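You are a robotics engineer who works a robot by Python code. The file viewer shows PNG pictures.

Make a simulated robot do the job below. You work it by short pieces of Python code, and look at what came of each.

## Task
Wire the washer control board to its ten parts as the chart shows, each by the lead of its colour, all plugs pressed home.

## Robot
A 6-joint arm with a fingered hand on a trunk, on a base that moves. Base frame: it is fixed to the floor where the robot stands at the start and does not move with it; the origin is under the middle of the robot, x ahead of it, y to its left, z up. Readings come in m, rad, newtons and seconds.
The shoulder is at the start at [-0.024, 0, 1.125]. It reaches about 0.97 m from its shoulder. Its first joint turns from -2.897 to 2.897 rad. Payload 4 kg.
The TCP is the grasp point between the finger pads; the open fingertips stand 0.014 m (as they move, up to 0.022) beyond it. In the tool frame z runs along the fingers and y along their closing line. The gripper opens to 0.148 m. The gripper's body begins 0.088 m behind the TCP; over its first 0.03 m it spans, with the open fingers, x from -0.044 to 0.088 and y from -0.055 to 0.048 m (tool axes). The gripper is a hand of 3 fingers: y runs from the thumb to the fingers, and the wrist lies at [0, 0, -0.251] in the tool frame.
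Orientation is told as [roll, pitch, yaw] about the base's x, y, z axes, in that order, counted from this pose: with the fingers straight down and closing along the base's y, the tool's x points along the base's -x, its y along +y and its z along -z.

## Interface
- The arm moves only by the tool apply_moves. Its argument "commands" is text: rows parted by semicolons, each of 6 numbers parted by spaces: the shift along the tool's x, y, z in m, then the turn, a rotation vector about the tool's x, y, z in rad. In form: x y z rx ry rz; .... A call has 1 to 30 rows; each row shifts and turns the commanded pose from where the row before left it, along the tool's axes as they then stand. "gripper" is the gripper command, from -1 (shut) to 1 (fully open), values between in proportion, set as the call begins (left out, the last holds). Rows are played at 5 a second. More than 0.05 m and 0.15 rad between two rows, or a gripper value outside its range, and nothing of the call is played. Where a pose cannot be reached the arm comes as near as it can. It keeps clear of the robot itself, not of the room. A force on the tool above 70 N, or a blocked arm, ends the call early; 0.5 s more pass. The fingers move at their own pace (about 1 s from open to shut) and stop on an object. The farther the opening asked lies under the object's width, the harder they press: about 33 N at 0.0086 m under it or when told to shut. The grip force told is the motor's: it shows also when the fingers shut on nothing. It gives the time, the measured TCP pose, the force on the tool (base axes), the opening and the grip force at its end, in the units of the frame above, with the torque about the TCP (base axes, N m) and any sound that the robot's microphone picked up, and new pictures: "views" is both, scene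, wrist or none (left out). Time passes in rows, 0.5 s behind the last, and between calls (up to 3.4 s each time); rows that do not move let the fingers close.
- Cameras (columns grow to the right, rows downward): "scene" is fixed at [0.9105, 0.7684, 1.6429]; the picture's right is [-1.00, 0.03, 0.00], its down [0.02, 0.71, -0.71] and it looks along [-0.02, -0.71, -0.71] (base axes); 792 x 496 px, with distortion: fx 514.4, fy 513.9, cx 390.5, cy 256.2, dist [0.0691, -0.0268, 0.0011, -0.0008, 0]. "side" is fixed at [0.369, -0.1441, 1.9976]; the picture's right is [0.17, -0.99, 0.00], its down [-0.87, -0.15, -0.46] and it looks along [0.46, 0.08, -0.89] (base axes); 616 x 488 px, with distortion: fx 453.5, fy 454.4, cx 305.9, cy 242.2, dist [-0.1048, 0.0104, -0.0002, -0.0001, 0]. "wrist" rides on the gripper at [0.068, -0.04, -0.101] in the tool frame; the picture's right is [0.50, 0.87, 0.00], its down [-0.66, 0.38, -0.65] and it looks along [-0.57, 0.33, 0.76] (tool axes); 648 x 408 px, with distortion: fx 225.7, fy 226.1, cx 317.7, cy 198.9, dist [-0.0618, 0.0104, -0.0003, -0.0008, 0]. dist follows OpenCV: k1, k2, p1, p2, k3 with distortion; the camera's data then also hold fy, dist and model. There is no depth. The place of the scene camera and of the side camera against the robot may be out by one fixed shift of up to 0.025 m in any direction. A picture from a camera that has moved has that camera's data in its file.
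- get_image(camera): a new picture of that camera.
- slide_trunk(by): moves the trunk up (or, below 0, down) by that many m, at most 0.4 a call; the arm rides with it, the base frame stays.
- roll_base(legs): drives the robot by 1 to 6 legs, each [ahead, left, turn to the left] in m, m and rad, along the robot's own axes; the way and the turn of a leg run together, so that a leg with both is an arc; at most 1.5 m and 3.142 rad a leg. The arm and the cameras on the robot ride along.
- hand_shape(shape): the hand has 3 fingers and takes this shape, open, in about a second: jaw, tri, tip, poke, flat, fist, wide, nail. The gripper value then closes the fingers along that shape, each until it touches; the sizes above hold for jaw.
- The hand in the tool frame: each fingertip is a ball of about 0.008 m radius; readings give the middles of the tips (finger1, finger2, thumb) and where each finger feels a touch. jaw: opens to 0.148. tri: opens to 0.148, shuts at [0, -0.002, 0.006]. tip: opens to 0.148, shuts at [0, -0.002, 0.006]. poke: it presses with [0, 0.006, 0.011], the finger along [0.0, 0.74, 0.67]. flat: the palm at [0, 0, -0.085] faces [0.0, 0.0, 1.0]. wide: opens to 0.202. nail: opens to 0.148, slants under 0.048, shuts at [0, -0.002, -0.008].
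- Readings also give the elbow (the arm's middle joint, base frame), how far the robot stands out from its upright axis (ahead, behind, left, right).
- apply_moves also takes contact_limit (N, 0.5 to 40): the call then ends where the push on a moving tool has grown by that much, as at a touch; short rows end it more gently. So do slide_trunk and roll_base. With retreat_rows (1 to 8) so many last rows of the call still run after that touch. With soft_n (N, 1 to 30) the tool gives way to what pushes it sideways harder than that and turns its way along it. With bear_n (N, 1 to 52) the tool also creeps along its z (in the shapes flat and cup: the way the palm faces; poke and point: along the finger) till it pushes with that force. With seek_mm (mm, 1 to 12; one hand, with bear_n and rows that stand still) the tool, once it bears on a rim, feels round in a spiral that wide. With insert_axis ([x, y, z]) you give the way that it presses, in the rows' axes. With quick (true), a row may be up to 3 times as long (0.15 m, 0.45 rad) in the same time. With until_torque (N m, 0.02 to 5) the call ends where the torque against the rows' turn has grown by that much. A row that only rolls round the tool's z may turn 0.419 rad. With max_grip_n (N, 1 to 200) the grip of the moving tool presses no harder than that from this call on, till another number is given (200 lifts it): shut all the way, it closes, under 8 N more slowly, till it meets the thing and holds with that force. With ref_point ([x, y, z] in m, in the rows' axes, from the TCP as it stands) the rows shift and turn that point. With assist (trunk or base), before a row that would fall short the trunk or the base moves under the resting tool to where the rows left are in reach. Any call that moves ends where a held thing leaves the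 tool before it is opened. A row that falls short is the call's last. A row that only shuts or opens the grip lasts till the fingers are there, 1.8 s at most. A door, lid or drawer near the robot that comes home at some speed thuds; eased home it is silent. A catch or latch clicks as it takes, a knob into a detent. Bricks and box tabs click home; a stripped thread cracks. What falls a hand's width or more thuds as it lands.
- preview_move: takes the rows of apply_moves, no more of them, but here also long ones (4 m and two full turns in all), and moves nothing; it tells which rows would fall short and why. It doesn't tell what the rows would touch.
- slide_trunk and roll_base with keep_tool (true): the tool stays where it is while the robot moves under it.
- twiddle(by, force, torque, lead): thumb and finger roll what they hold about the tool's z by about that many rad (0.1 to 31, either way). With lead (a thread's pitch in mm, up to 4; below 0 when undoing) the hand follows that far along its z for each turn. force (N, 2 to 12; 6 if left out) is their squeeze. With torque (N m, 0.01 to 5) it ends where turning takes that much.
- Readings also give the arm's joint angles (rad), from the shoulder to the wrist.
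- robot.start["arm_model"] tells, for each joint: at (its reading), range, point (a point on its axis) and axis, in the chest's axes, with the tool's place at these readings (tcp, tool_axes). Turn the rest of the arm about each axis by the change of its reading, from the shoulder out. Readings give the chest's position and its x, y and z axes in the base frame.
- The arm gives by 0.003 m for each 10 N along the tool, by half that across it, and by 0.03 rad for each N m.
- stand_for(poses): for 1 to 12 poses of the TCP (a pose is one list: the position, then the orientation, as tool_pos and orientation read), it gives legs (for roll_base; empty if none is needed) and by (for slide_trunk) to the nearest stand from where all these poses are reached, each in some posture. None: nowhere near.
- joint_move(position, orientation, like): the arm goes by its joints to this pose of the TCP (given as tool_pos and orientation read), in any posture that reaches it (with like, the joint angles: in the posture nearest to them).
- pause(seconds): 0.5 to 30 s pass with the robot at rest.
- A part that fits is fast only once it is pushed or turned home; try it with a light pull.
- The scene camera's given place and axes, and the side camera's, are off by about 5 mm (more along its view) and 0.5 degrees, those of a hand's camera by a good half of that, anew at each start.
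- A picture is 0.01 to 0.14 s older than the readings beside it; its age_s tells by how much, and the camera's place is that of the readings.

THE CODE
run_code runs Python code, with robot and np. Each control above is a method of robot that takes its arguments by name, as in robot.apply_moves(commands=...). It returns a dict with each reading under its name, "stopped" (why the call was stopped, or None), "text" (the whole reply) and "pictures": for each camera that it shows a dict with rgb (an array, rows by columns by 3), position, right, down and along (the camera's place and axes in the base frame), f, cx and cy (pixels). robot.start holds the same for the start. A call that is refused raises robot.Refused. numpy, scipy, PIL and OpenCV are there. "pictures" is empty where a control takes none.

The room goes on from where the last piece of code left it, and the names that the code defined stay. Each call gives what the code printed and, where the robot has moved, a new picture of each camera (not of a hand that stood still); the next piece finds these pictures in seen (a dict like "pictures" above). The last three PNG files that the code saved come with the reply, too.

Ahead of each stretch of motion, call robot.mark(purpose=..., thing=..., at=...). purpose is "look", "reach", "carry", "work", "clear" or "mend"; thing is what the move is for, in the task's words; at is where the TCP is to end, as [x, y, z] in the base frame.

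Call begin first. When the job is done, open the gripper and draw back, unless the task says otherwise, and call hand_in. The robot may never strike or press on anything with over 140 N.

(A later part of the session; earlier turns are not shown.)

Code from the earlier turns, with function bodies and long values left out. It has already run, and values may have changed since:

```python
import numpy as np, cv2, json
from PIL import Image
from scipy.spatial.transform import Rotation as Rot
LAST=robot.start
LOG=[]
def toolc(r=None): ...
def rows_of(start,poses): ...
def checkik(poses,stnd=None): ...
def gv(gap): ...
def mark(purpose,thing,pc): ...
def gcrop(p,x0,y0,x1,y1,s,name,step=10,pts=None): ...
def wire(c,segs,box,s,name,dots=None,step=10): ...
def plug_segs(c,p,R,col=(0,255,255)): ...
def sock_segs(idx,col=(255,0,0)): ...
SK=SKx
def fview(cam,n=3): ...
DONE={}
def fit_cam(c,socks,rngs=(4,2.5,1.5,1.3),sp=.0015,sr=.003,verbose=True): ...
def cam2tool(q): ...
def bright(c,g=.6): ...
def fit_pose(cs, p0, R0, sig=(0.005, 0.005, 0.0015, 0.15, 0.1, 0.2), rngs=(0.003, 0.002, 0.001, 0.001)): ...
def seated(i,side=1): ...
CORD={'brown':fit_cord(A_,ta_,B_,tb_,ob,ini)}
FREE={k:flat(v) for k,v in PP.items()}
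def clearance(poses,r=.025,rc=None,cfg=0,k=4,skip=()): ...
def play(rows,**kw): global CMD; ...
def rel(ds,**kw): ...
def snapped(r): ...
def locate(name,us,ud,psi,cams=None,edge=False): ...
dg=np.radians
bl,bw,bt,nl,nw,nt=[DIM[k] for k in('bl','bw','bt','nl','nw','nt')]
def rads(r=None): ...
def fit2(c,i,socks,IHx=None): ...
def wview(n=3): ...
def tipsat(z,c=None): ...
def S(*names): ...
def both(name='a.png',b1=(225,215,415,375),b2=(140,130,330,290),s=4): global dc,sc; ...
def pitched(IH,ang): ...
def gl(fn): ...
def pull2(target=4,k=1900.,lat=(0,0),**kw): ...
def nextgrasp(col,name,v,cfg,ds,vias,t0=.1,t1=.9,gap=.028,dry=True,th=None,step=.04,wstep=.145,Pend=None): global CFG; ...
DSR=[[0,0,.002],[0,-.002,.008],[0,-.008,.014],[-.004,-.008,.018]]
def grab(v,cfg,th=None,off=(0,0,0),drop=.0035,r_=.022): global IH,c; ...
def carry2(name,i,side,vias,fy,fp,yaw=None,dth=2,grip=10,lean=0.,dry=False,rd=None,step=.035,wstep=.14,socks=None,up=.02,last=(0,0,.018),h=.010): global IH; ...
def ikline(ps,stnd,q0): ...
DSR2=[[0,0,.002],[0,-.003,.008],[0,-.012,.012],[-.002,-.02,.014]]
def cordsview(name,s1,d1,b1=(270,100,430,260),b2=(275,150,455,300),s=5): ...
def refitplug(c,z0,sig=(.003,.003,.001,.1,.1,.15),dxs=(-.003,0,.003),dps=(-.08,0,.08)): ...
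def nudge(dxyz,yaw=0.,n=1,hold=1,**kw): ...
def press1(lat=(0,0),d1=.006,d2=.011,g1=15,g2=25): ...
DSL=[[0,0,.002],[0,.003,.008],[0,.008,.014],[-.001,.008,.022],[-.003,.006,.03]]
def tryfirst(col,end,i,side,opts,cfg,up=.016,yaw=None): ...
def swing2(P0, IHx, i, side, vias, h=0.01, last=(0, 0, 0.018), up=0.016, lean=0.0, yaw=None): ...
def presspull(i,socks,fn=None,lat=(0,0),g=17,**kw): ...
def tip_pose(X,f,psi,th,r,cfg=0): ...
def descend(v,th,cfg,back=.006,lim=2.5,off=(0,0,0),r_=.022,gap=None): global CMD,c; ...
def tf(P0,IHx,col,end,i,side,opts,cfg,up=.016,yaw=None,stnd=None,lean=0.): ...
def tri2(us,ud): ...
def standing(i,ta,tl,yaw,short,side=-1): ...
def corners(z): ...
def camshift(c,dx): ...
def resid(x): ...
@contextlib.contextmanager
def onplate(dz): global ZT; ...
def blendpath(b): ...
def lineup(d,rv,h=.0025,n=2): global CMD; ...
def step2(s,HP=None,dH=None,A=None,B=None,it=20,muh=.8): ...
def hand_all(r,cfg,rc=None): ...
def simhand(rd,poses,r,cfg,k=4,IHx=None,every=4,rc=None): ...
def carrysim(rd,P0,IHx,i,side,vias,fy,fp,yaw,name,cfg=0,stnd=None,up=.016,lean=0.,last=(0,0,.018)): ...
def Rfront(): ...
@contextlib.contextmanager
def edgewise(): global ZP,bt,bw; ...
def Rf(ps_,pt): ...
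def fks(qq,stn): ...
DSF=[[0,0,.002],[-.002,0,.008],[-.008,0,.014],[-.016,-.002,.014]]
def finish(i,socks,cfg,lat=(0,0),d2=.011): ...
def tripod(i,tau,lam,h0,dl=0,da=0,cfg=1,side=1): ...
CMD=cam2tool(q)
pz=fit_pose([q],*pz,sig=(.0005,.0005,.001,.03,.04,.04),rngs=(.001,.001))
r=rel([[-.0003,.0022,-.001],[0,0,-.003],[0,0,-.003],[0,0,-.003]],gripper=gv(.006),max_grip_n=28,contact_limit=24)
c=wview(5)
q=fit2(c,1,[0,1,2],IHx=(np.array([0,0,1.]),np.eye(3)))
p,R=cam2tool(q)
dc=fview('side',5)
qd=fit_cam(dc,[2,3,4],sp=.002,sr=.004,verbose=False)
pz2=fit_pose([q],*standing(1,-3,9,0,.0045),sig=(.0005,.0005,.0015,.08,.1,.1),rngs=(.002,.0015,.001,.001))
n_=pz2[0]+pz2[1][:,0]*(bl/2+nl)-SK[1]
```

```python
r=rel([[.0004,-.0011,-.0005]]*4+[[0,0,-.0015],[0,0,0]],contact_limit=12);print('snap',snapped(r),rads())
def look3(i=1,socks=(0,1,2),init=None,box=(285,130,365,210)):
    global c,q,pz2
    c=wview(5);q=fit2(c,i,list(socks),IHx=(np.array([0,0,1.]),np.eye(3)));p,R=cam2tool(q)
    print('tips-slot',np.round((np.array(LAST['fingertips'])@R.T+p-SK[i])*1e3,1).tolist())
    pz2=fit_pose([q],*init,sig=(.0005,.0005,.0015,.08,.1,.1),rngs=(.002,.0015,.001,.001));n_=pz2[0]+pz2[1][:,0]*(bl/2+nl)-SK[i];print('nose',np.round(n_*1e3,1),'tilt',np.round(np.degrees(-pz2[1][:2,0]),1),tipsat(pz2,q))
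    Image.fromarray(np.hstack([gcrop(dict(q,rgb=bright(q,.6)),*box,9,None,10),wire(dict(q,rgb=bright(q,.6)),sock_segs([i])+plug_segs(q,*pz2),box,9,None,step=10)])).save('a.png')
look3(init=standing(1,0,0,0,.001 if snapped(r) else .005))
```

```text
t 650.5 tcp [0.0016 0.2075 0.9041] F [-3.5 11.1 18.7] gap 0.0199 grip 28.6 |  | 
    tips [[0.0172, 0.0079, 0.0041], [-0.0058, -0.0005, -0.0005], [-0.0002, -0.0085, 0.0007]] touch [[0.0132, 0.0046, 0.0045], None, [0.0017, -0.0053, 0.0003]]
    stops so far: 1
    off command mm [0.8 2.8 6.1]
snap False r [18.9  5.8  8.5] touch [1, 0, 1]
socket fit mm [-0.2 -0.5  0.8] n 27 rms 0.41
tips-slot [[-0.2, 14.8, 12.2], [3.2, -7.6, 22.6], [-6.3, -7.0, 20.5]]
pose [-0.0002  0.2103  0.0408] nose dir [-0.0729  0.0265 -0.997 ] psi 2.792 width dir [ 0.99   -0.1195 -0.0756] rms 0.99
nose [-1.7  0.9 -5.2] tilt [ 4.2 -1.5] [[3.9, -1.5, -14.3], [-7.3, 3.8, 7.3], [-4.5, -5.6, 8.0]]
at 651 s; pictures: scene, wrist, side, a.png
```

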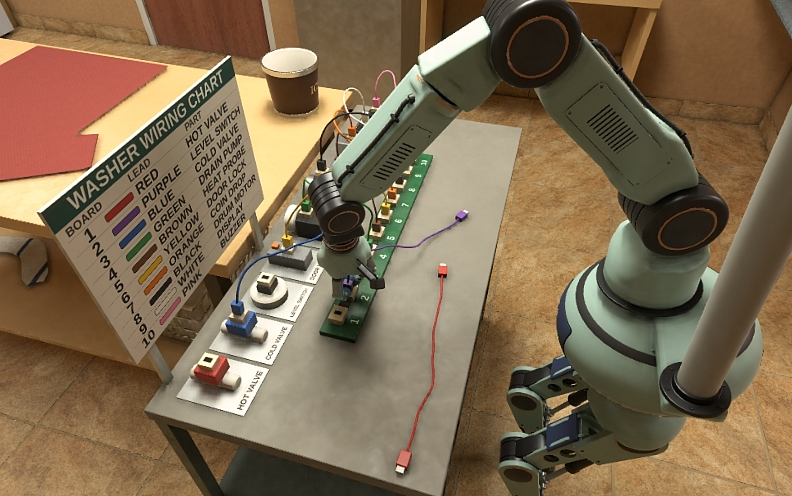

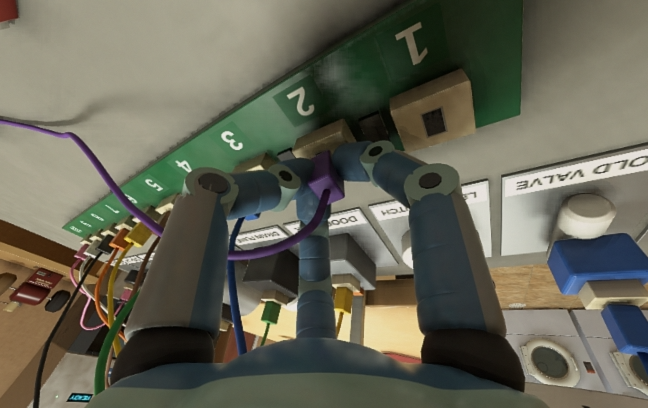

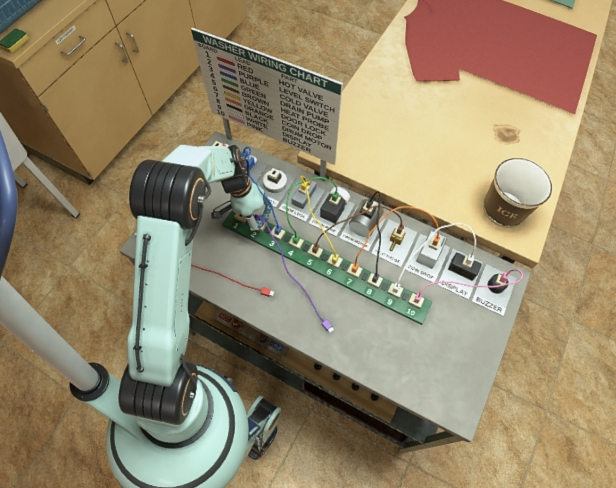

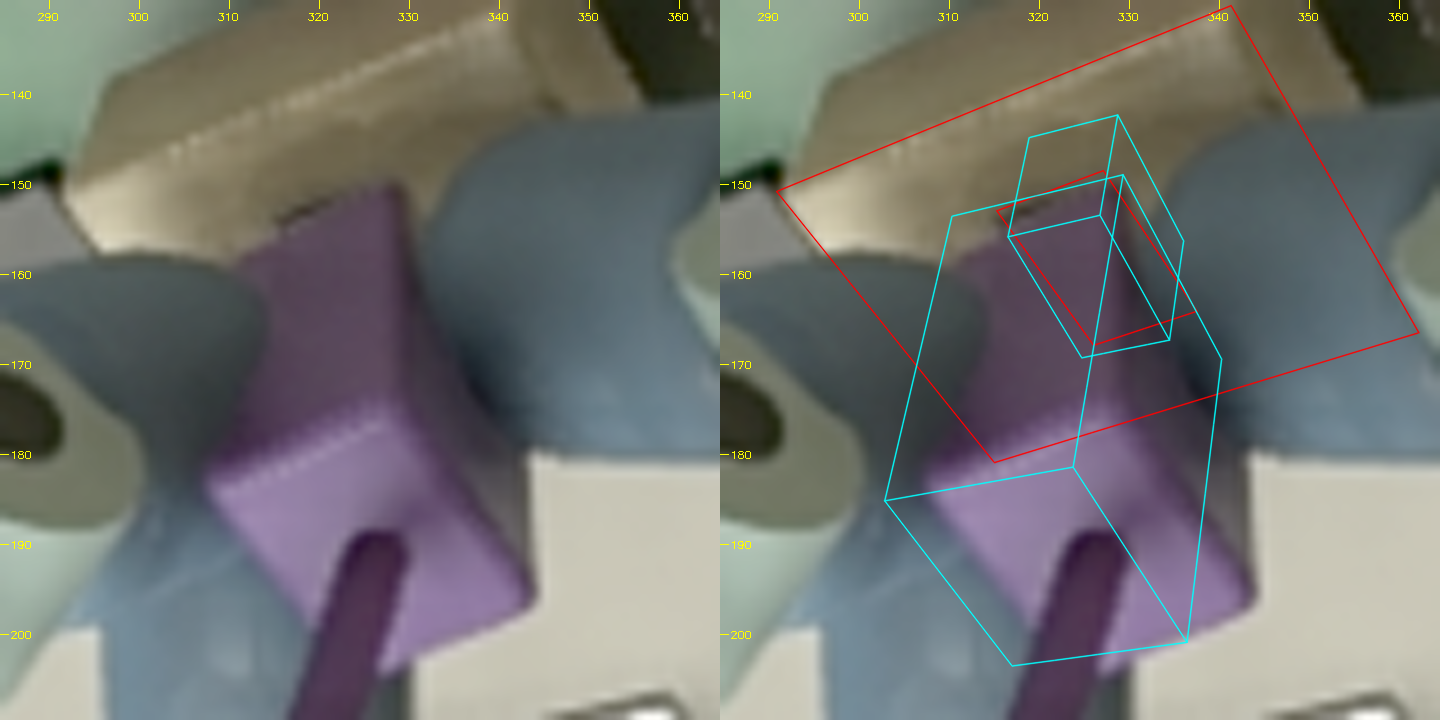

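```python
pz2=fit_pose([q],*standing(1,-2,9,0,.0052),sig=(.0007,.001,.0015,.08,.1,.1),rngs=(.0012,.001,.001));n_=pz2[0]+pz2[1][:,0]*(bl/2+nl)-SK[1];print('nose',np.round(n_*1e3,1),'tilt',np.round(np.degrees(-pz2[1][:2,0]),1),tipsat(pz2,q))
box=(285,130,365,210)
Image.fromarray(np.hstack([gcrop(dict(q,rgb=bright(q,.6)),*box,9,None,10),wire(dict(q,rgb=bright(q,.6)),sock_segs([1])+plug_segs(q,*pz2),box,9,None,step=10)])).save('a.png')
print(cam2tool(q)[0],CMD[0],Rot.from_matrix(cam2tool(q)[1]@CMD[1].T).as_rotvec(),LAST['moment'] if 'moment' in LAST else '')
# forces just before earlier snaps
for k,r_ in enumerate(LOG):
    if 'snap' in r_.get('text','') or 'click' in r_.get('text',''): print(r_['time_s'],np.round(LOG[k-1]['wrist_force'],1),np.round(r_['wrist_force'],1),[l for l in r_['text'].split('\n') if 'snap' in l or 'click' in l])
```

```text
pose [-0.0002  0.2129  0.0419] nose dir [ 0.0446 -0.1665 -0.985 ] psi -1.309 width dir [0.999  0.0145 0.0428] rms 0.62
nose [ 0.8 -0.6 -3.8] tilt [-2.6  9.5] [[2.6, -0.0, -12.5], [-3.7, 3.5, 11.3], [-2.2, -6.2, 10.3]]
[0.0009 0.2074 0.9055] [0.0008 0.2047 0.898 ] [0.009  0.002  0.0067] [0.35, 0.01, 0.03]
28.8 [0.  0.4 0.3] [-0.3  1.1 12.7] ['heard: snap']
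75.8 [-2.5 -0.5  2.3] [-5.2  2.  20.4] ['heard: snap']
97.8 [1.  0.5 1.6] [-1.4  6.7 15.1] ['heard: snap']
158.3 [ 0.1 -0.1  1.4] [-2.5  1.2 20.2] ['heard: snap']
210.8 [-0.2 -1.5  0. ] [-0.5  4.7 15.7] ['heard: snap']
241.1 [-2.7 -1.   1.1] [ 1.1 -2.1 17.8] ['heard: snap']
281.4 [ 1.6 -5.4 17.1] [-2.8 -6.7 23.7] ['heard: snap']
306.1 [ 0.3 -2.4  4. ] [ 3.6  1.5 17.3] ['heard: snap']
353.7 [-0.9 -0.9  3.3] [-1.4  5.4 19.7] ['heard: snap']
378.1 [-0.6 -0.3  7.7] [-0.2 -4.3 13.9] ['heard: snap']
399.5 [-2.2 -1.2  7.8] [-2.1 -3.  14. ] ['heard: snap']
422.7 [ 0.7 -0.8  7.5] [-1.6 -2.5 16. ] ['heard: snap']
455.3 [1.  3.6 7.9] [ 1.6  4.1 12.1] ['heard: snap']
478.9 [-1.3 -1.4  8.3] [-3.5 -4.9 12.4] ['heard: snap']
504.9 [ 1.  -2.4  9.2] [-1.4 -4.8 15.2] ['heard: snap']
527.1 [-0.4 -1.   8.8] [-1.9 -1.9 16.4] ['heard: snap']
586.9 [0.1 0.4 5.9] [ 0.2 -2.  12.1] ['heard: snap']
618.4 [-2.1  0.6  5.8] [ 0.7  2.4 16.5] ['heard: snap']
at 651 s; pictures: a.png
```

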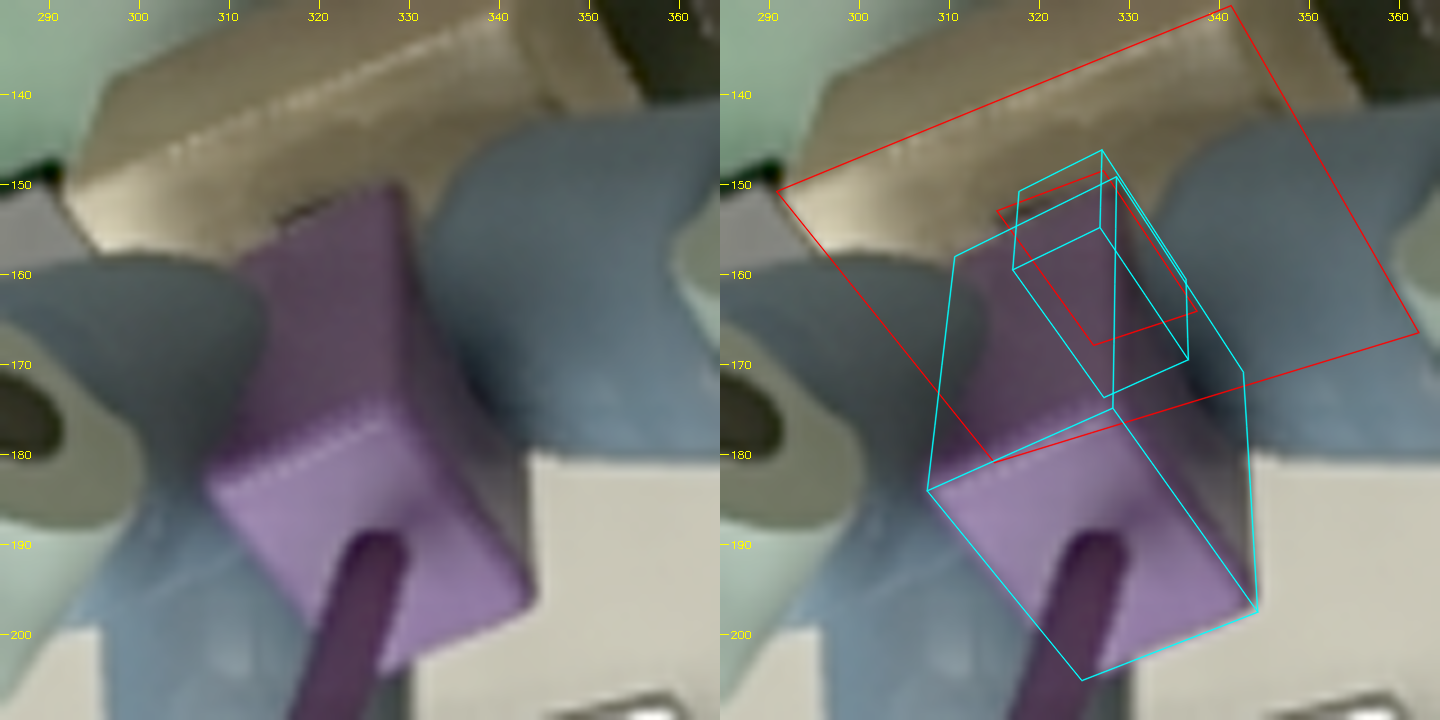

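```python
p,R=toolc();pc,Rc_=cam2tool(q);N=SK[1]+[.0005,-.0004,-.0038]+(p-pc)
rv=np.array([dg(9.5),dg(2.6),0]);p0=p+[-.0002,.0007,0];d0=CMD[0]-p0;ps=[]
for t in(.2,.5,.8,1.):
    Q=Rot.from_rotvec(rv*t).as_matrix();ps.append((N+Q@(p0-N)+d0*max(0,1-2*t)+np.array([0,0,-.004])*min(1,2*t),Q@R))
print(np.round(-(Q@pz2[1][:,0]),3),np.round(-ps[-1][1][:,2],3),checkik(ps),clearance(ps[-1:],r=.014,cfg=1,k=3,skip=('purpleL',)))
ps+=[(ps[-1][0]+[0,0,-.0018*k],ps[-1][1]) for k in(1,2)]
r=play(rows_of(CMD,ps)+[np.zeros(6)]);print('snap',snapped(r),rads())
look3(init=standing(1,0,0,0,.001 if snapped(r) else .005))
```

```text
[0.001 0.002 1.   ] [-0.027  0.067  0.997] margin 0.79 reach 0.514 jump 0.09 [((-16.9, 0, 44), 'cord blue'), ((-0.8, 0, 0), 'sock1'), ((12.3, 0, 0), 'board')]
t 652.0 tcp [0.0023 0.204  0.9001] F [-2.2  7.5 14.3] gap 0.0199 grip 28.5 |  | snap
    tips [[0.0165, 0.0086, 0.0038], [-0.0058, -0.0005, -0.0005], [-0.0002, -0.0085, 0.0007]] touch [[0.0126, 0.0049, 0.0061], None, [0.0011, -0.0053, 0.0006]]
    heard: snap
    stops so far: 1
    off command mm [-0.2 -0.2  4.2]
snap True r [18.6  5.8  8.5] touch [1, 0, 1]
socket fit mm [-0.3 -2.1  0.3] n 24 rms 0.29
tips-slot [[1.7, 10.5, 11.2], [4.8, -13.0, 17.1], [-4.9, -12.3, 15.5]]
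pose [0.     0.2091 0.0391] nose dir [ 0.0435  0.0184 -0.9989] psi 0.401 width dir [ 0.999  -0.0084  0.0434] rms 0.80
nose [ 1.  -0.5 -6.9] tilt [-2.5 -1.1] [[3.1, 1.4, -11.3], [-3.1, 5.0, 12.0], [-2.0, -4.8, 11.4]]
at 652 s; pictures: scene, wrist, side, a.png
```

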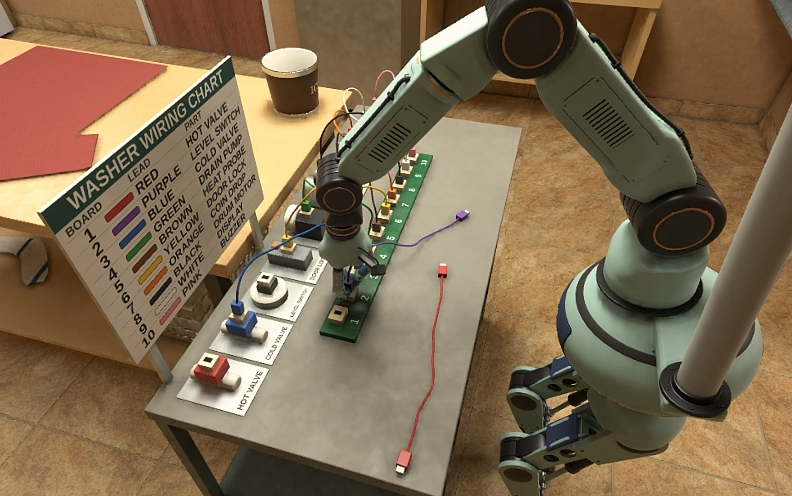

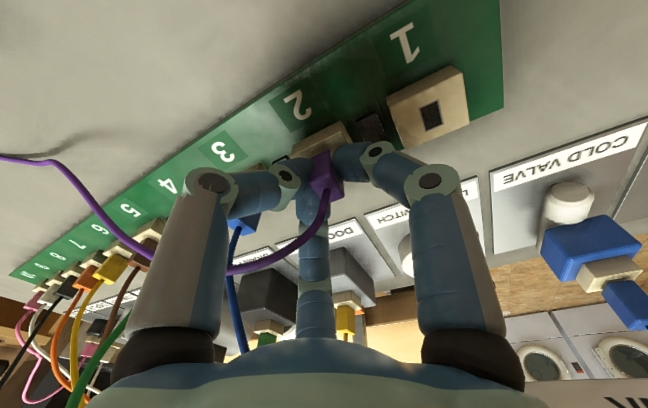

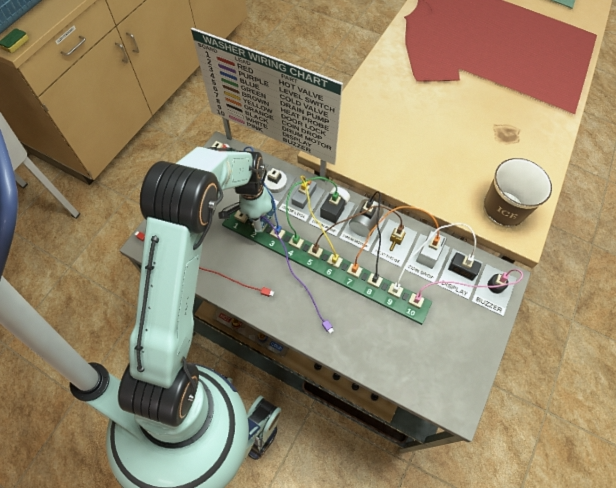

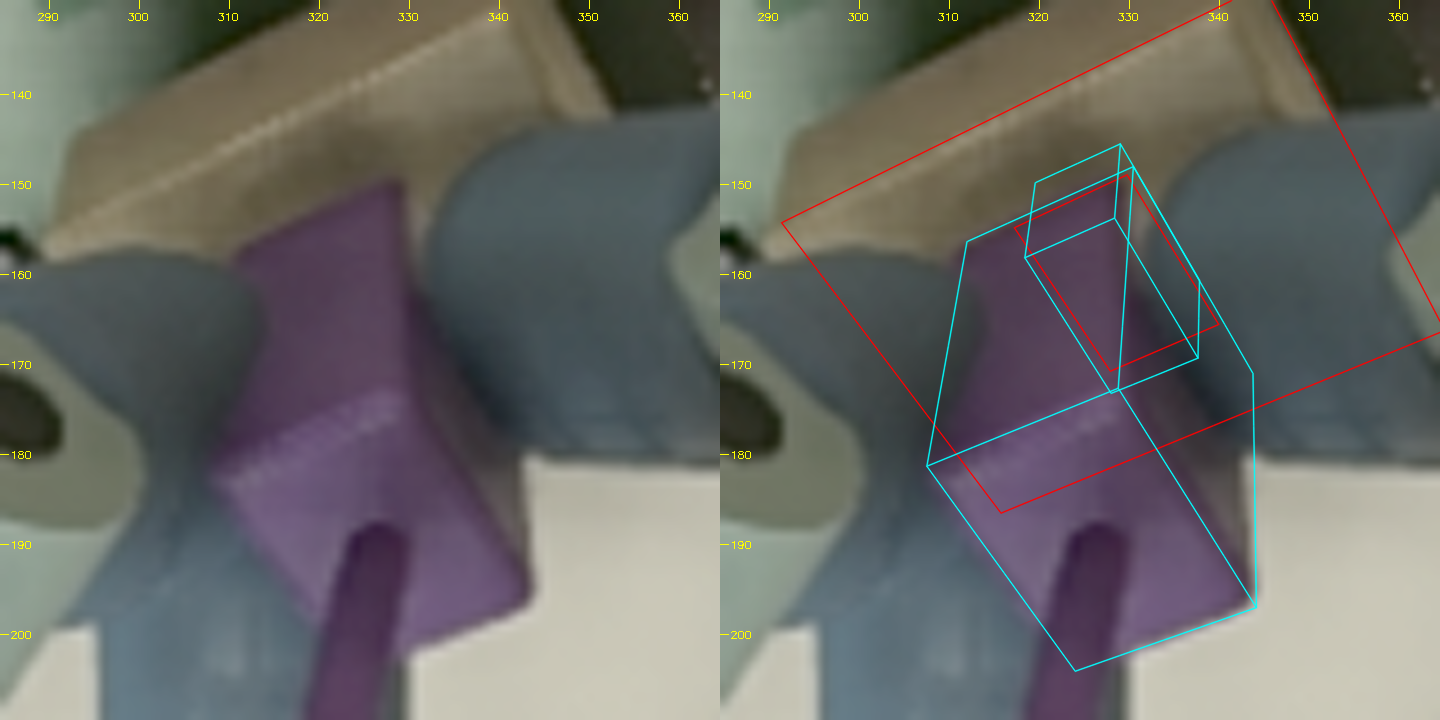

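```python
r=pull2(3.2,k=3000.,lat=(-.0004,.0013),gripper=gv(.009),max_grip_n=17)
look3(init=standing(1,0,0,0,.0015))
S('nextgrasp','carry2','sim_second','trial','rod_free','locate','tf','swing','jpath')
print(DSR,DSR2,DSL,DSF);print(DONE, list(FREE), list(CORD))
```

```text
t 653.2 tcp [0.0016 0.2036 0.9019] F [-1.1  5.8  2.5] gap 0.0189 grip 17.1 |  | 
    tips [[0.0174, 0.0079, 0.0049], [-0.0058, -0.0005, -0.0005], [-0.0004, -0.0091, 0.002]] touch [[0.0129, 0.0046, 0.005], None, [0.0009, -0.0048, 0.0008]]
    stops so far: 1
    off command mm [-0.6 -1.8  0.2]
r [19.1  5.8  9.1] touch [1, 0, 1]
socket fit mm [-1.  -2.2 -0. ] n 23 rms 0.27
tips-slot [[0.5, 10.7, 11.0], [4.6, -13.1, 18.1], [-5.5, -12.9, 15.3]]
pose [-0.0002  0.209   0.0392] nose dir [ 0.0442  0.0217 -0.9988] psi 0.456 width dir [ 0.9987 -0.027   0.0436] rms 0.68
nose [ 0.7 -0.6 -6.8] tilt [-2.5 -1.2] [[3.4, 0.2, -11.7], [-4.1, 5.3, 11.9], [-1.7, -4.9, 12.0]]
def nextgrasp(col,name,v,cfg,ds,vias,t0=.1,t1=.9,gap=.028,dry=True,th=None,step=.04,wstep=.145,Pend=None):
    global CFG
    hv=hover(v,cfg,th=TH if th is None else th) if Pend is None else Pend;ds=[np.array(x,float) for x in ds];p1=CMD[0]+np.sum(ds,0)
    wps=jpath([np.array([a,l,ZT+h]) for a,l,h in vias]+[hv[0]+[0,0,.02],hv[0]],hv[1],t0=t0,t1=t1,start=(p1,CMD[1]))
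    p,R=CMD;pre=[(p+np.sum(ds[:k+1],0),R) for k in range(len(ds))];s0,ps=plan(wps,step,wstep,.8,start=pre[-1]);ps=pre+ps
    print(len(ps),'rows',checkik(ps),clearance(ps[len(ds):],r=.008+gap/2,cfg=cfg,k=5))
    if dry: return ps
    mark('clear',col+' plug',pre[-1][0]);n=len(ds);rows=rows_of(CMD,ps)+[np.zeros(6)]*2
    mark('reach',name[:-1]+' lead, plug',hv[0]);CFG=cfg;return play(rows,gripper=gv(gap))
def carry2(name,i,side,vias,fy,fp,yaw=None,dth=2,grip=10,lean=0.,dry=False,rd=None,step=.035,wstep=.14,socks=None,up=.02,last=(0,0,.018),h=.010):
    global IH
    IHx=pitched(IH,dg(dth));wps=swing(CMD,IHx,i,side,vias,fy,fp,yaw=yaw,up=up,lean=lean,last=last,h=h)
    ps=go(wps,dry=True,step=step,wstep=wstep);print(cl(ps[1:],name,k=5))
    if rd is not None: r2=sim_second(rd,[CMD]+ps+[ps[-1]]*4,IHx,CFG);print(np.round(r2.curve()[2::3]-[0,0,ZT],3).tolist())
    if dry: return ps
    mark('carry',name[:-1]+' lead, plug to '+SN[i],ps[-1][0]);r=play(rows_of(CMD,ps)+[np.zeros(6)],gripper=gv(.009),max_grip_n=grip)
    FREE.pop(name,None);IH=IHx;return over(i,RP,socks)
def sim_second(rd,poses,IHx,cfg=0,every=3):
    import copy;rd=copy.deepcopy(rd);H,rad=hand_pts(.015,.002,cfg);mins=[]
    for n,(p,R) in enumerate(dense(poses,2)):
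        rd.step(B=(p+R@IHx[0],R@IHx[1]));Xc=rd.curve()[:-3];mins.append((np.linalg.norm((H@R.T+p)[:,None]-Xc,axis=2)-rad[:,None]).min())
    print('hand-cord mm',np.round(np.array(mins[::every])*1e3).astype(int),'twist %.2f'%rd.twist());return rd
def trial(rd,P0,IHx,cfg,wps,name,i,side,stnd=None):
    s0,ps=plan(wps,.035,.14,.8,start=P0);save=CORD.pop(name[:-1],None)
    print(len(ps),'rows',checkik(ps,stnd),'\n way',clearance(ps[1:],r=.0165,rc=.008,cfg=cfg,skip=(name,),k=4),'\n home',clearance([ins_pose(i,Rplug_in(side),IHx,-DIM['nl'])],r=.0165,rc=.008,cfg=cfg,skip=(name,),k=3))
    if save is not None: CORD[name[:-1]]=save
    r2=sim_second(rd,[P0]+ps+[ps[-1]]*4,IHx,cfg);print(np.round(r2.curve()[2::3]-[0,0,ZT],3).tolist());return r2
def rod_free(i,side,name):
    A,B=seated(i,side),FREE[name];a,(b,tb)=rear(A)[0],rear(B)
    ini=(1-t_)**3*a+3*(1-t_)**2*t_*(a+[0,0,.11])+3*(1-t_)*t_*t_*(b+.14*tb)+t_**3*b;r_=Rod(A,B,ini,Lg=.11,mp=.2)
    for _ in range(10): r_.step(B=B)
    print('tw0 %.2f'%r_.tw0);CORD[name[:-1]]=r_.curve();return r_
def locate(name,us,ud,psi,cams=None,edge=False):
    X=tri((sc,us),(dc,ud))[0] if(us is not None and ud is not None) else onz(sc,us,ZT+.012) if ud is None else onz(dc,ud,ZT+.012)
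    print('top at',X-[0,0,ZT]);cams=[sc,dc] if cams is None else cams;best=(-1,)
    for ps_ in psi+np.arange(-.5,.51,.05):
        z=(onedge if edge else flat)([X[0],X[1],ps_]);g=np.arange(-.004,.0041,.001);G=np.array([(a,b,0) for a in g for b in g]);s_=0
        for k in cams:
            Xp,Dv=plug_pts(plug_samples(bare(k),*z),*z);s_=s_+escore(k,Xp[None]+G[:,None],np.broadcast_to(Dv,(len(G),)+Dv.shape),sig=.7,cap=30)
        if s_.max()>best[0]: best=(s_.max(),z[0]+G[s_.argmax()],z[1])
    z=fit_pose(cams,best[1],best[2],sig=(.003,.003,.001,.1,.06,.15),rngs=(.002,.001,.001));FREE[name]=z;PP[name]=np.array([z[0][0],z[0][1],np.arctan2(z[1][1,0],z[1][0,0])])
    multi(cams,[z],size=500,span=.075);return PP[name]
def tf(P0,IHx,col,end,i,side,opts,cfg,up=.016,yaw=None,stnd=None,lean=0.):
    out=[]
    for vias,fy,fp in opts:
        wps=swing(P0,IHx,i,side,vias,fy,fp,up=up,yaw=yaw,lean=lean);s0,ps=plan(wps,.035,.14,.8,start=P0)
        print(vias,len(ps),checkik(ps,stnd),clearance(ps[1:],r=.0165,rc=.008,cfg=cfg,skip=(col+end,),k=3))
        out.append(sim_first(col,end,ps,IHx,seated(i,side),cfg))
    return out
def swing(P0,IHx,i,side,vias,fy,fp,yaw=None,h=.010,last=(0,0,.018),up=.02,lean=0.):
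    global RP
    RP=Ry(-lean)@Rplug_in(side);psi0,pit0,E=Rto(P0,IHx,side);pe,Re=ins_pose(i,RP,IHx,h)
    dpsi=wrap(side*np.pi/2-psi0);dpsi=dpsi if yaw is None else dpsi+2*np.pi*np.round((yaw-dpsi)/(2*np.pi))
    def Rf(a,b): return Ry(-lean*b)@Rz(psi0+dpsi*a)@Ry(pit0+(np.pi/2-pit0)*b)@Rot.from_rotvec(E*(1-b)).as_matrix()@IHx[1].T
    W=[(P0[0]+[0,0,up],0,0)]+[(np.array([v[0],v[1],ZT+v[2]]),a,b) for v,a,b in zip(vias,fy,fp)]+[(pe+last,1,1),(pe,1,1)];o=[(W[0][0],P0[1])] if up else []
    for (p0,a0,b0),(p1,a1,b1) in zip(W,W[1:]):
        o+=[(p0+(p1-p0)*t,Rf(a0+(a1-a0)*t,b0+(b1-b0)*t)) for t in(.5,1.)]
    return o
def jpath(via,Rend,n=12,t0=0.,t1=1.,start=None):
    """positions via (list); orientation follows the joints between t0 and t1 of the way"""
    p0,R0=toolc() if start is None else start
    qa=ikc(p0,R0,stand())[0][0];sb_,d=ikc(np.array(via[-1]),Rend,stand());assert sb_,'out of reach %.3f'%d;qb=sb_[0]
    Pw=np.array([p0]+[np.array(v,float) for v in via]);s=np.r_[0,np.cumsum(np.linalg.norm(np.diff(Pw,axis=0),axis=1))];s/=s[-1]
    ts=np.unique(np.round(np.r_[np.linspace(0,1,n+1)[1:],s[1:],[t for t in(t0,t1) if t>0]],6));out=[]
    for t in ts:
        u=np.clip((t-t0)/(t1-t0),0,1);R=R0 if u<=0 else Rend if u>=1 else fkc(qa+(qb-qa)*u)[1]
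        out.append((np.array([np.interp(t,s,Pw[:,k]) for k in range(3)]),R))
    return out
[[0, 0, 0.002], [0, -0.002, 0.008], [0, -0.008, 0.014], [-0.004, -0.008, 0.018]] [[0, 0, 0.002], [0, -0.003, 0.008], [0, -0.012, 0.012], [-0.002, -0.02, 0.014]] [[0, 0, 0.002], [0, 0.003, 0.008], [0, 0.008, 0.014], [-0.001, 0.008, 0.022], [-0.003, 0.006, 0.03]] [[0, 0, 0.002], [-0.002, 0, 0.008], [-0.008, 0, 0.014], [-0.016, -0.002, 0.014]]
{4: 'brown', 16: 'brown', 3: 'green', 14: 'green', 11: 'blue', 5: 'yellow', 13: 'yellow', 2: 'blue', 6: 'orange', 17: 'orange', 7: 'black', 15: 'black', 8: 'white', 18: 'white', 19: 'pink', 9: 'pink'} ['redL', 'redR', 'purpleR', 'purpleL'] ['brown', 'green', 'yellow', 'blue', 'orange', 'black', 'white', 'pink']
at 653 s; pictures: scene, wrist, side, a.png
```

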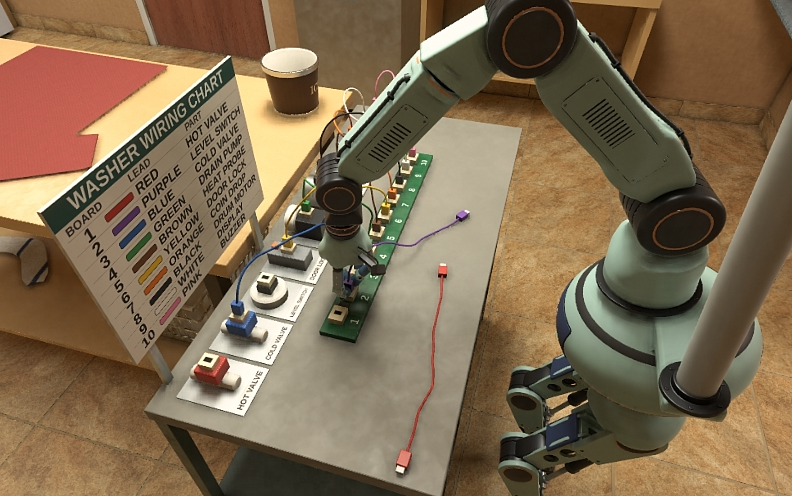

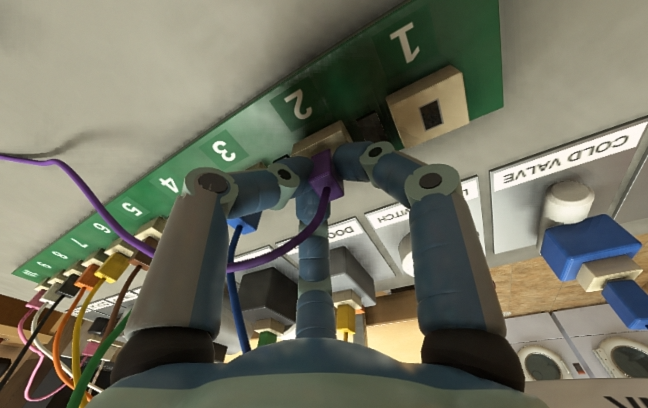

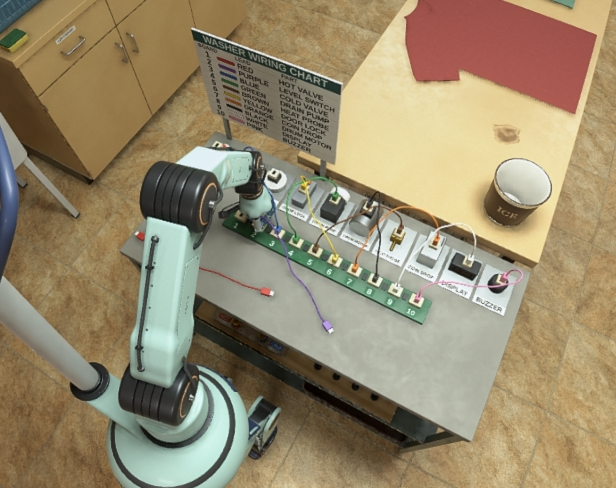

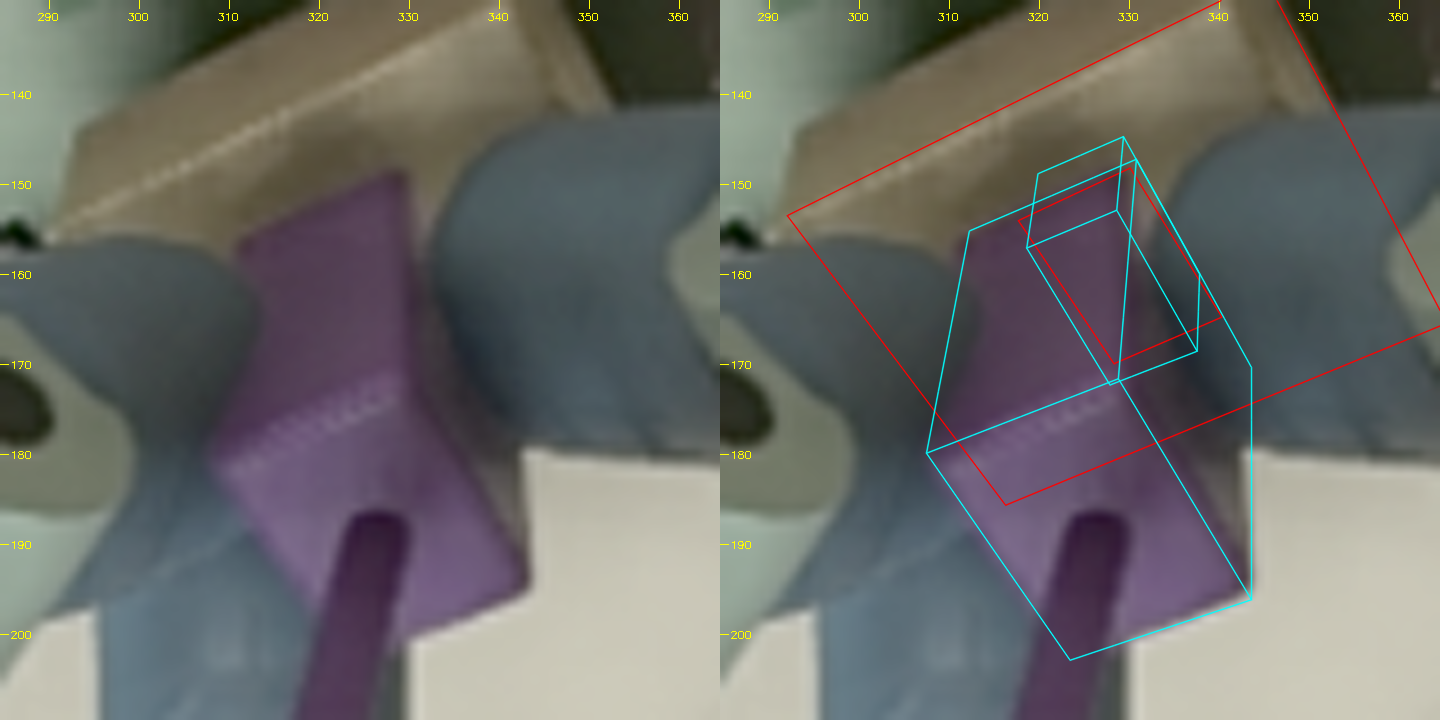

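```python
r=rel([[-.0002,.0015,.0026],[0,0,0],[0,0,0]],contact_limit=9);print(rads())
look3(init=standing(1,0,0,0,.0015))
both('b.png',(380,170,500,290),(250,240,370,360),6)
```

```text
t 654.8 tcp [0.0036 0.2042 0.9012] F [-0.9  1.7  0.1] gap 0.0181 grip 17.1 |  | 
    tips [[0.0174, 0.0079, 0.0049], [-0.0067, 0.0, 0.0011], [-0.0004, -0.0091, 0.002]] touch [[0.0129, 0.0045, 0.0056], None, [0.0016, -0.0048, 0.0024]]
    stops so far: 1
    off command mm [ 1.7 -2.7 -3.1]
r [19.1  6.7  9.1] touch [1, 0, 1]
socket fit mm [-1.1 -2.   0.9] n 21 rms 0.22
tips-slot [[0.5, 11.3, 11.7], [5.5, -13.2, 17.4], [-5.5, -12.4, 16.1]]
pose [-0.0006  0.2092  0.0391] nose dir [-0.0349  0.0244 -0.9991] psi 2.531 width dir [ 0.9983 -0.0449 -0.036 ] rms 0.72
nose [-1.3 -0.3 -7. ] tilt [ 2.  -1.4] [[2.6, 0.6, -12.0], [-3.9, 6.5, 12.1], [-2.3, -4.5, 11.7]]
at 655 s; pictures: scene, wrist, side, a.png, b.png
```

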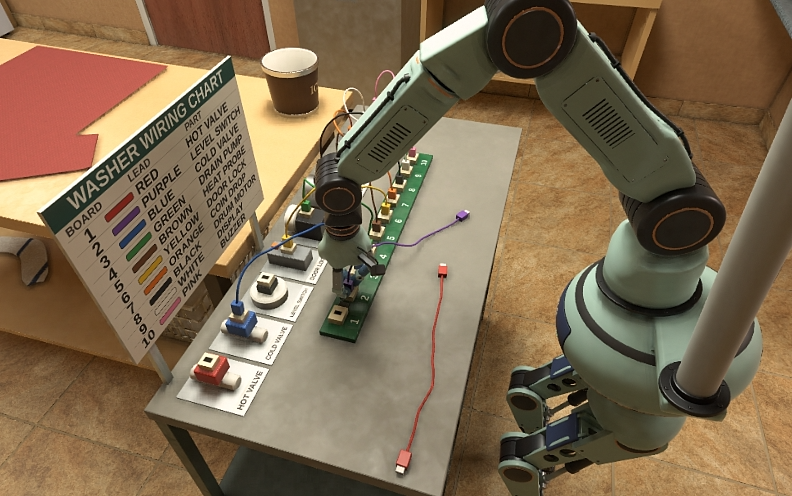

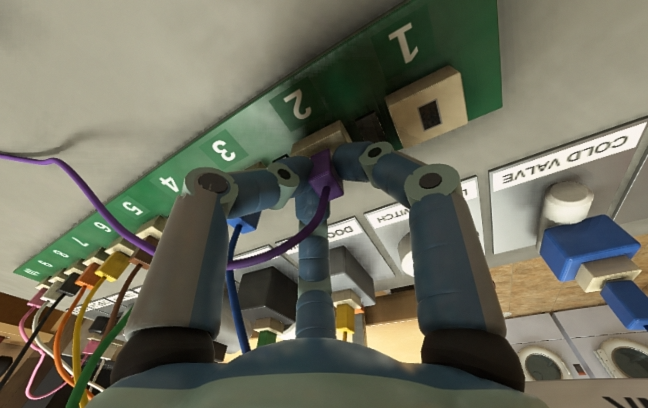

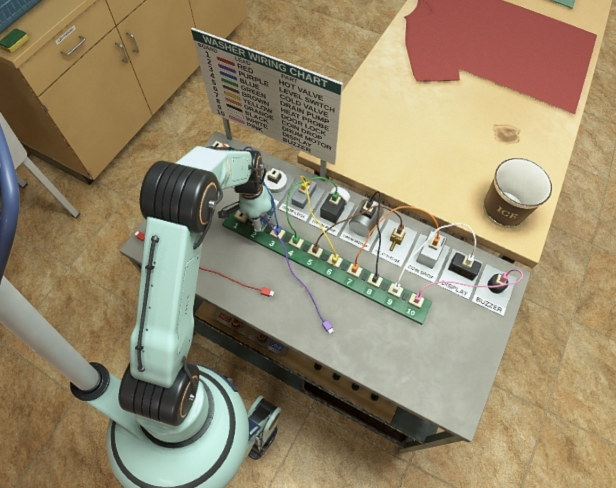

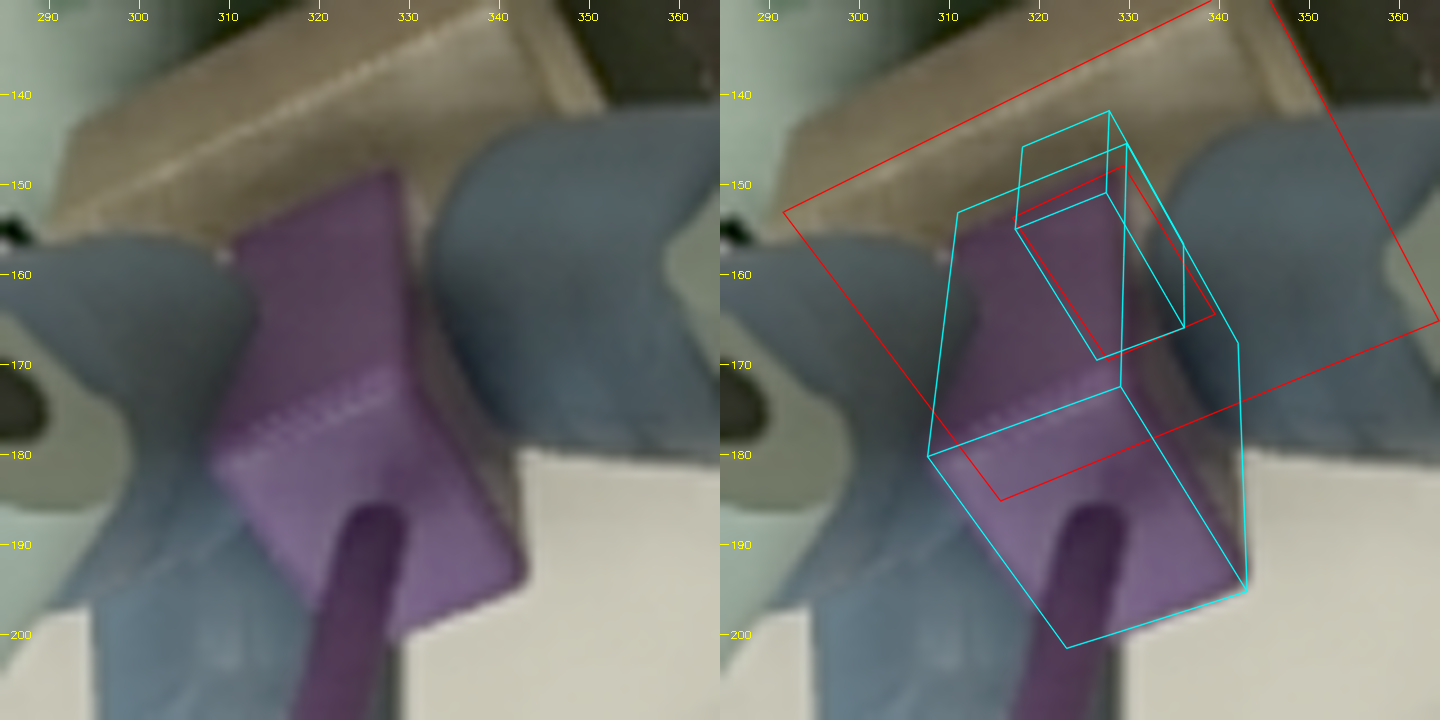

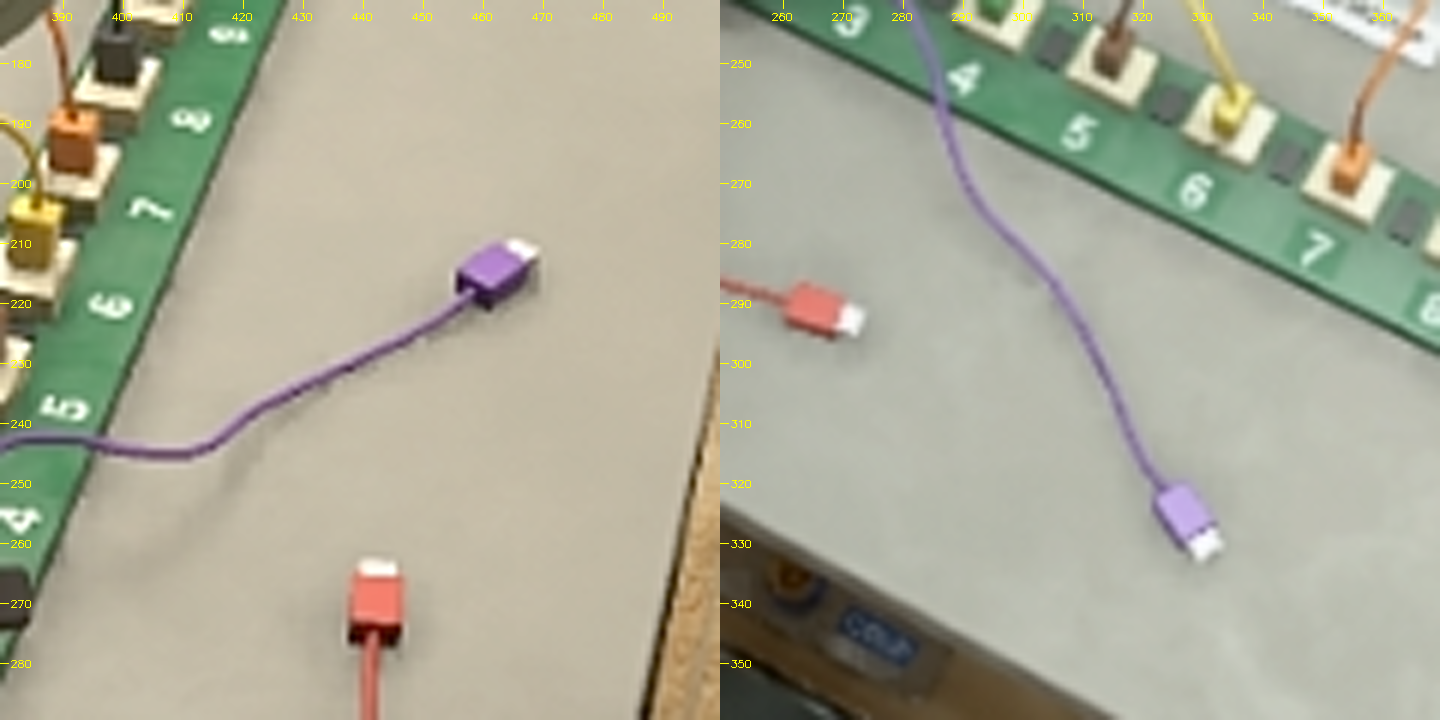

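```python
r=rel([[0,0,.0024],[0,0,0],[0,0,0]],contact_limit=6);print(rads())
look3(init=standing(1,0,0,0,.0015));import shutil;shutil.copy('a.png','c.png')
sc=fview('scene');dc=fview('side');v=locate('purpleR',(461.5,213.5),(327,324.5),dg(-125));print(v,np.degrees(v[2]))
```

```text
t 655.5 tcp [0.0029 0.2036 0.9042] F [ 0.1  3.3 -3.2] gap 0.0183 grip 16.8 |  | 
    tips [[0.0174, 0.0079, 0.0049], [-0.0072, -0.0001, 0.0011], [-0.0004, -0.0091, 0.002]] touch [[0.0131, 0.0065, 0.0067], None, [0.0015, -0.0049, 0.0024]]
    stops so far: 1
    off command mm [ 1.  -3.4 -2.5]
r [19.1  7.2  9.1] touch [1, 0, 1]
socket fit mm [-1.2 -1.7 -0.2] n 24 rms 0.26
tips-slot [[0.0, 10.8, 13.2], [5.3, -14.2, 19.0], [-5.9, -12.8, 17.7]]
pose [-0.0005  0.2089  0.0393] nose dir [-0.0234  0.0483 -0.9986] psi 2.022 width dir [ 0.9986 -0.046  -0.0256] rms 0.88
nose [-1.  -0.1 -6.7] tilt [ 1.3 -2.8] [[1.6, 0.0, -11.8], [-5.5, 6.2, 12.6], [-3.9, -4.9, 11.8]]
top at [-0.1663 -0.094   0.0121]
pose [-0.1666 -0.0949  0.0055] nose dir [-0.508  -0.8613  0.0121] psi -2.104 width dir [ 0.8613 -0.5077  0.0217] rms 0.73
[-0.1666 -0.0949 -2.1037] -120.5324214667398
at 656 s; pictures: scene, wrist, side, c.png, a.png
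```

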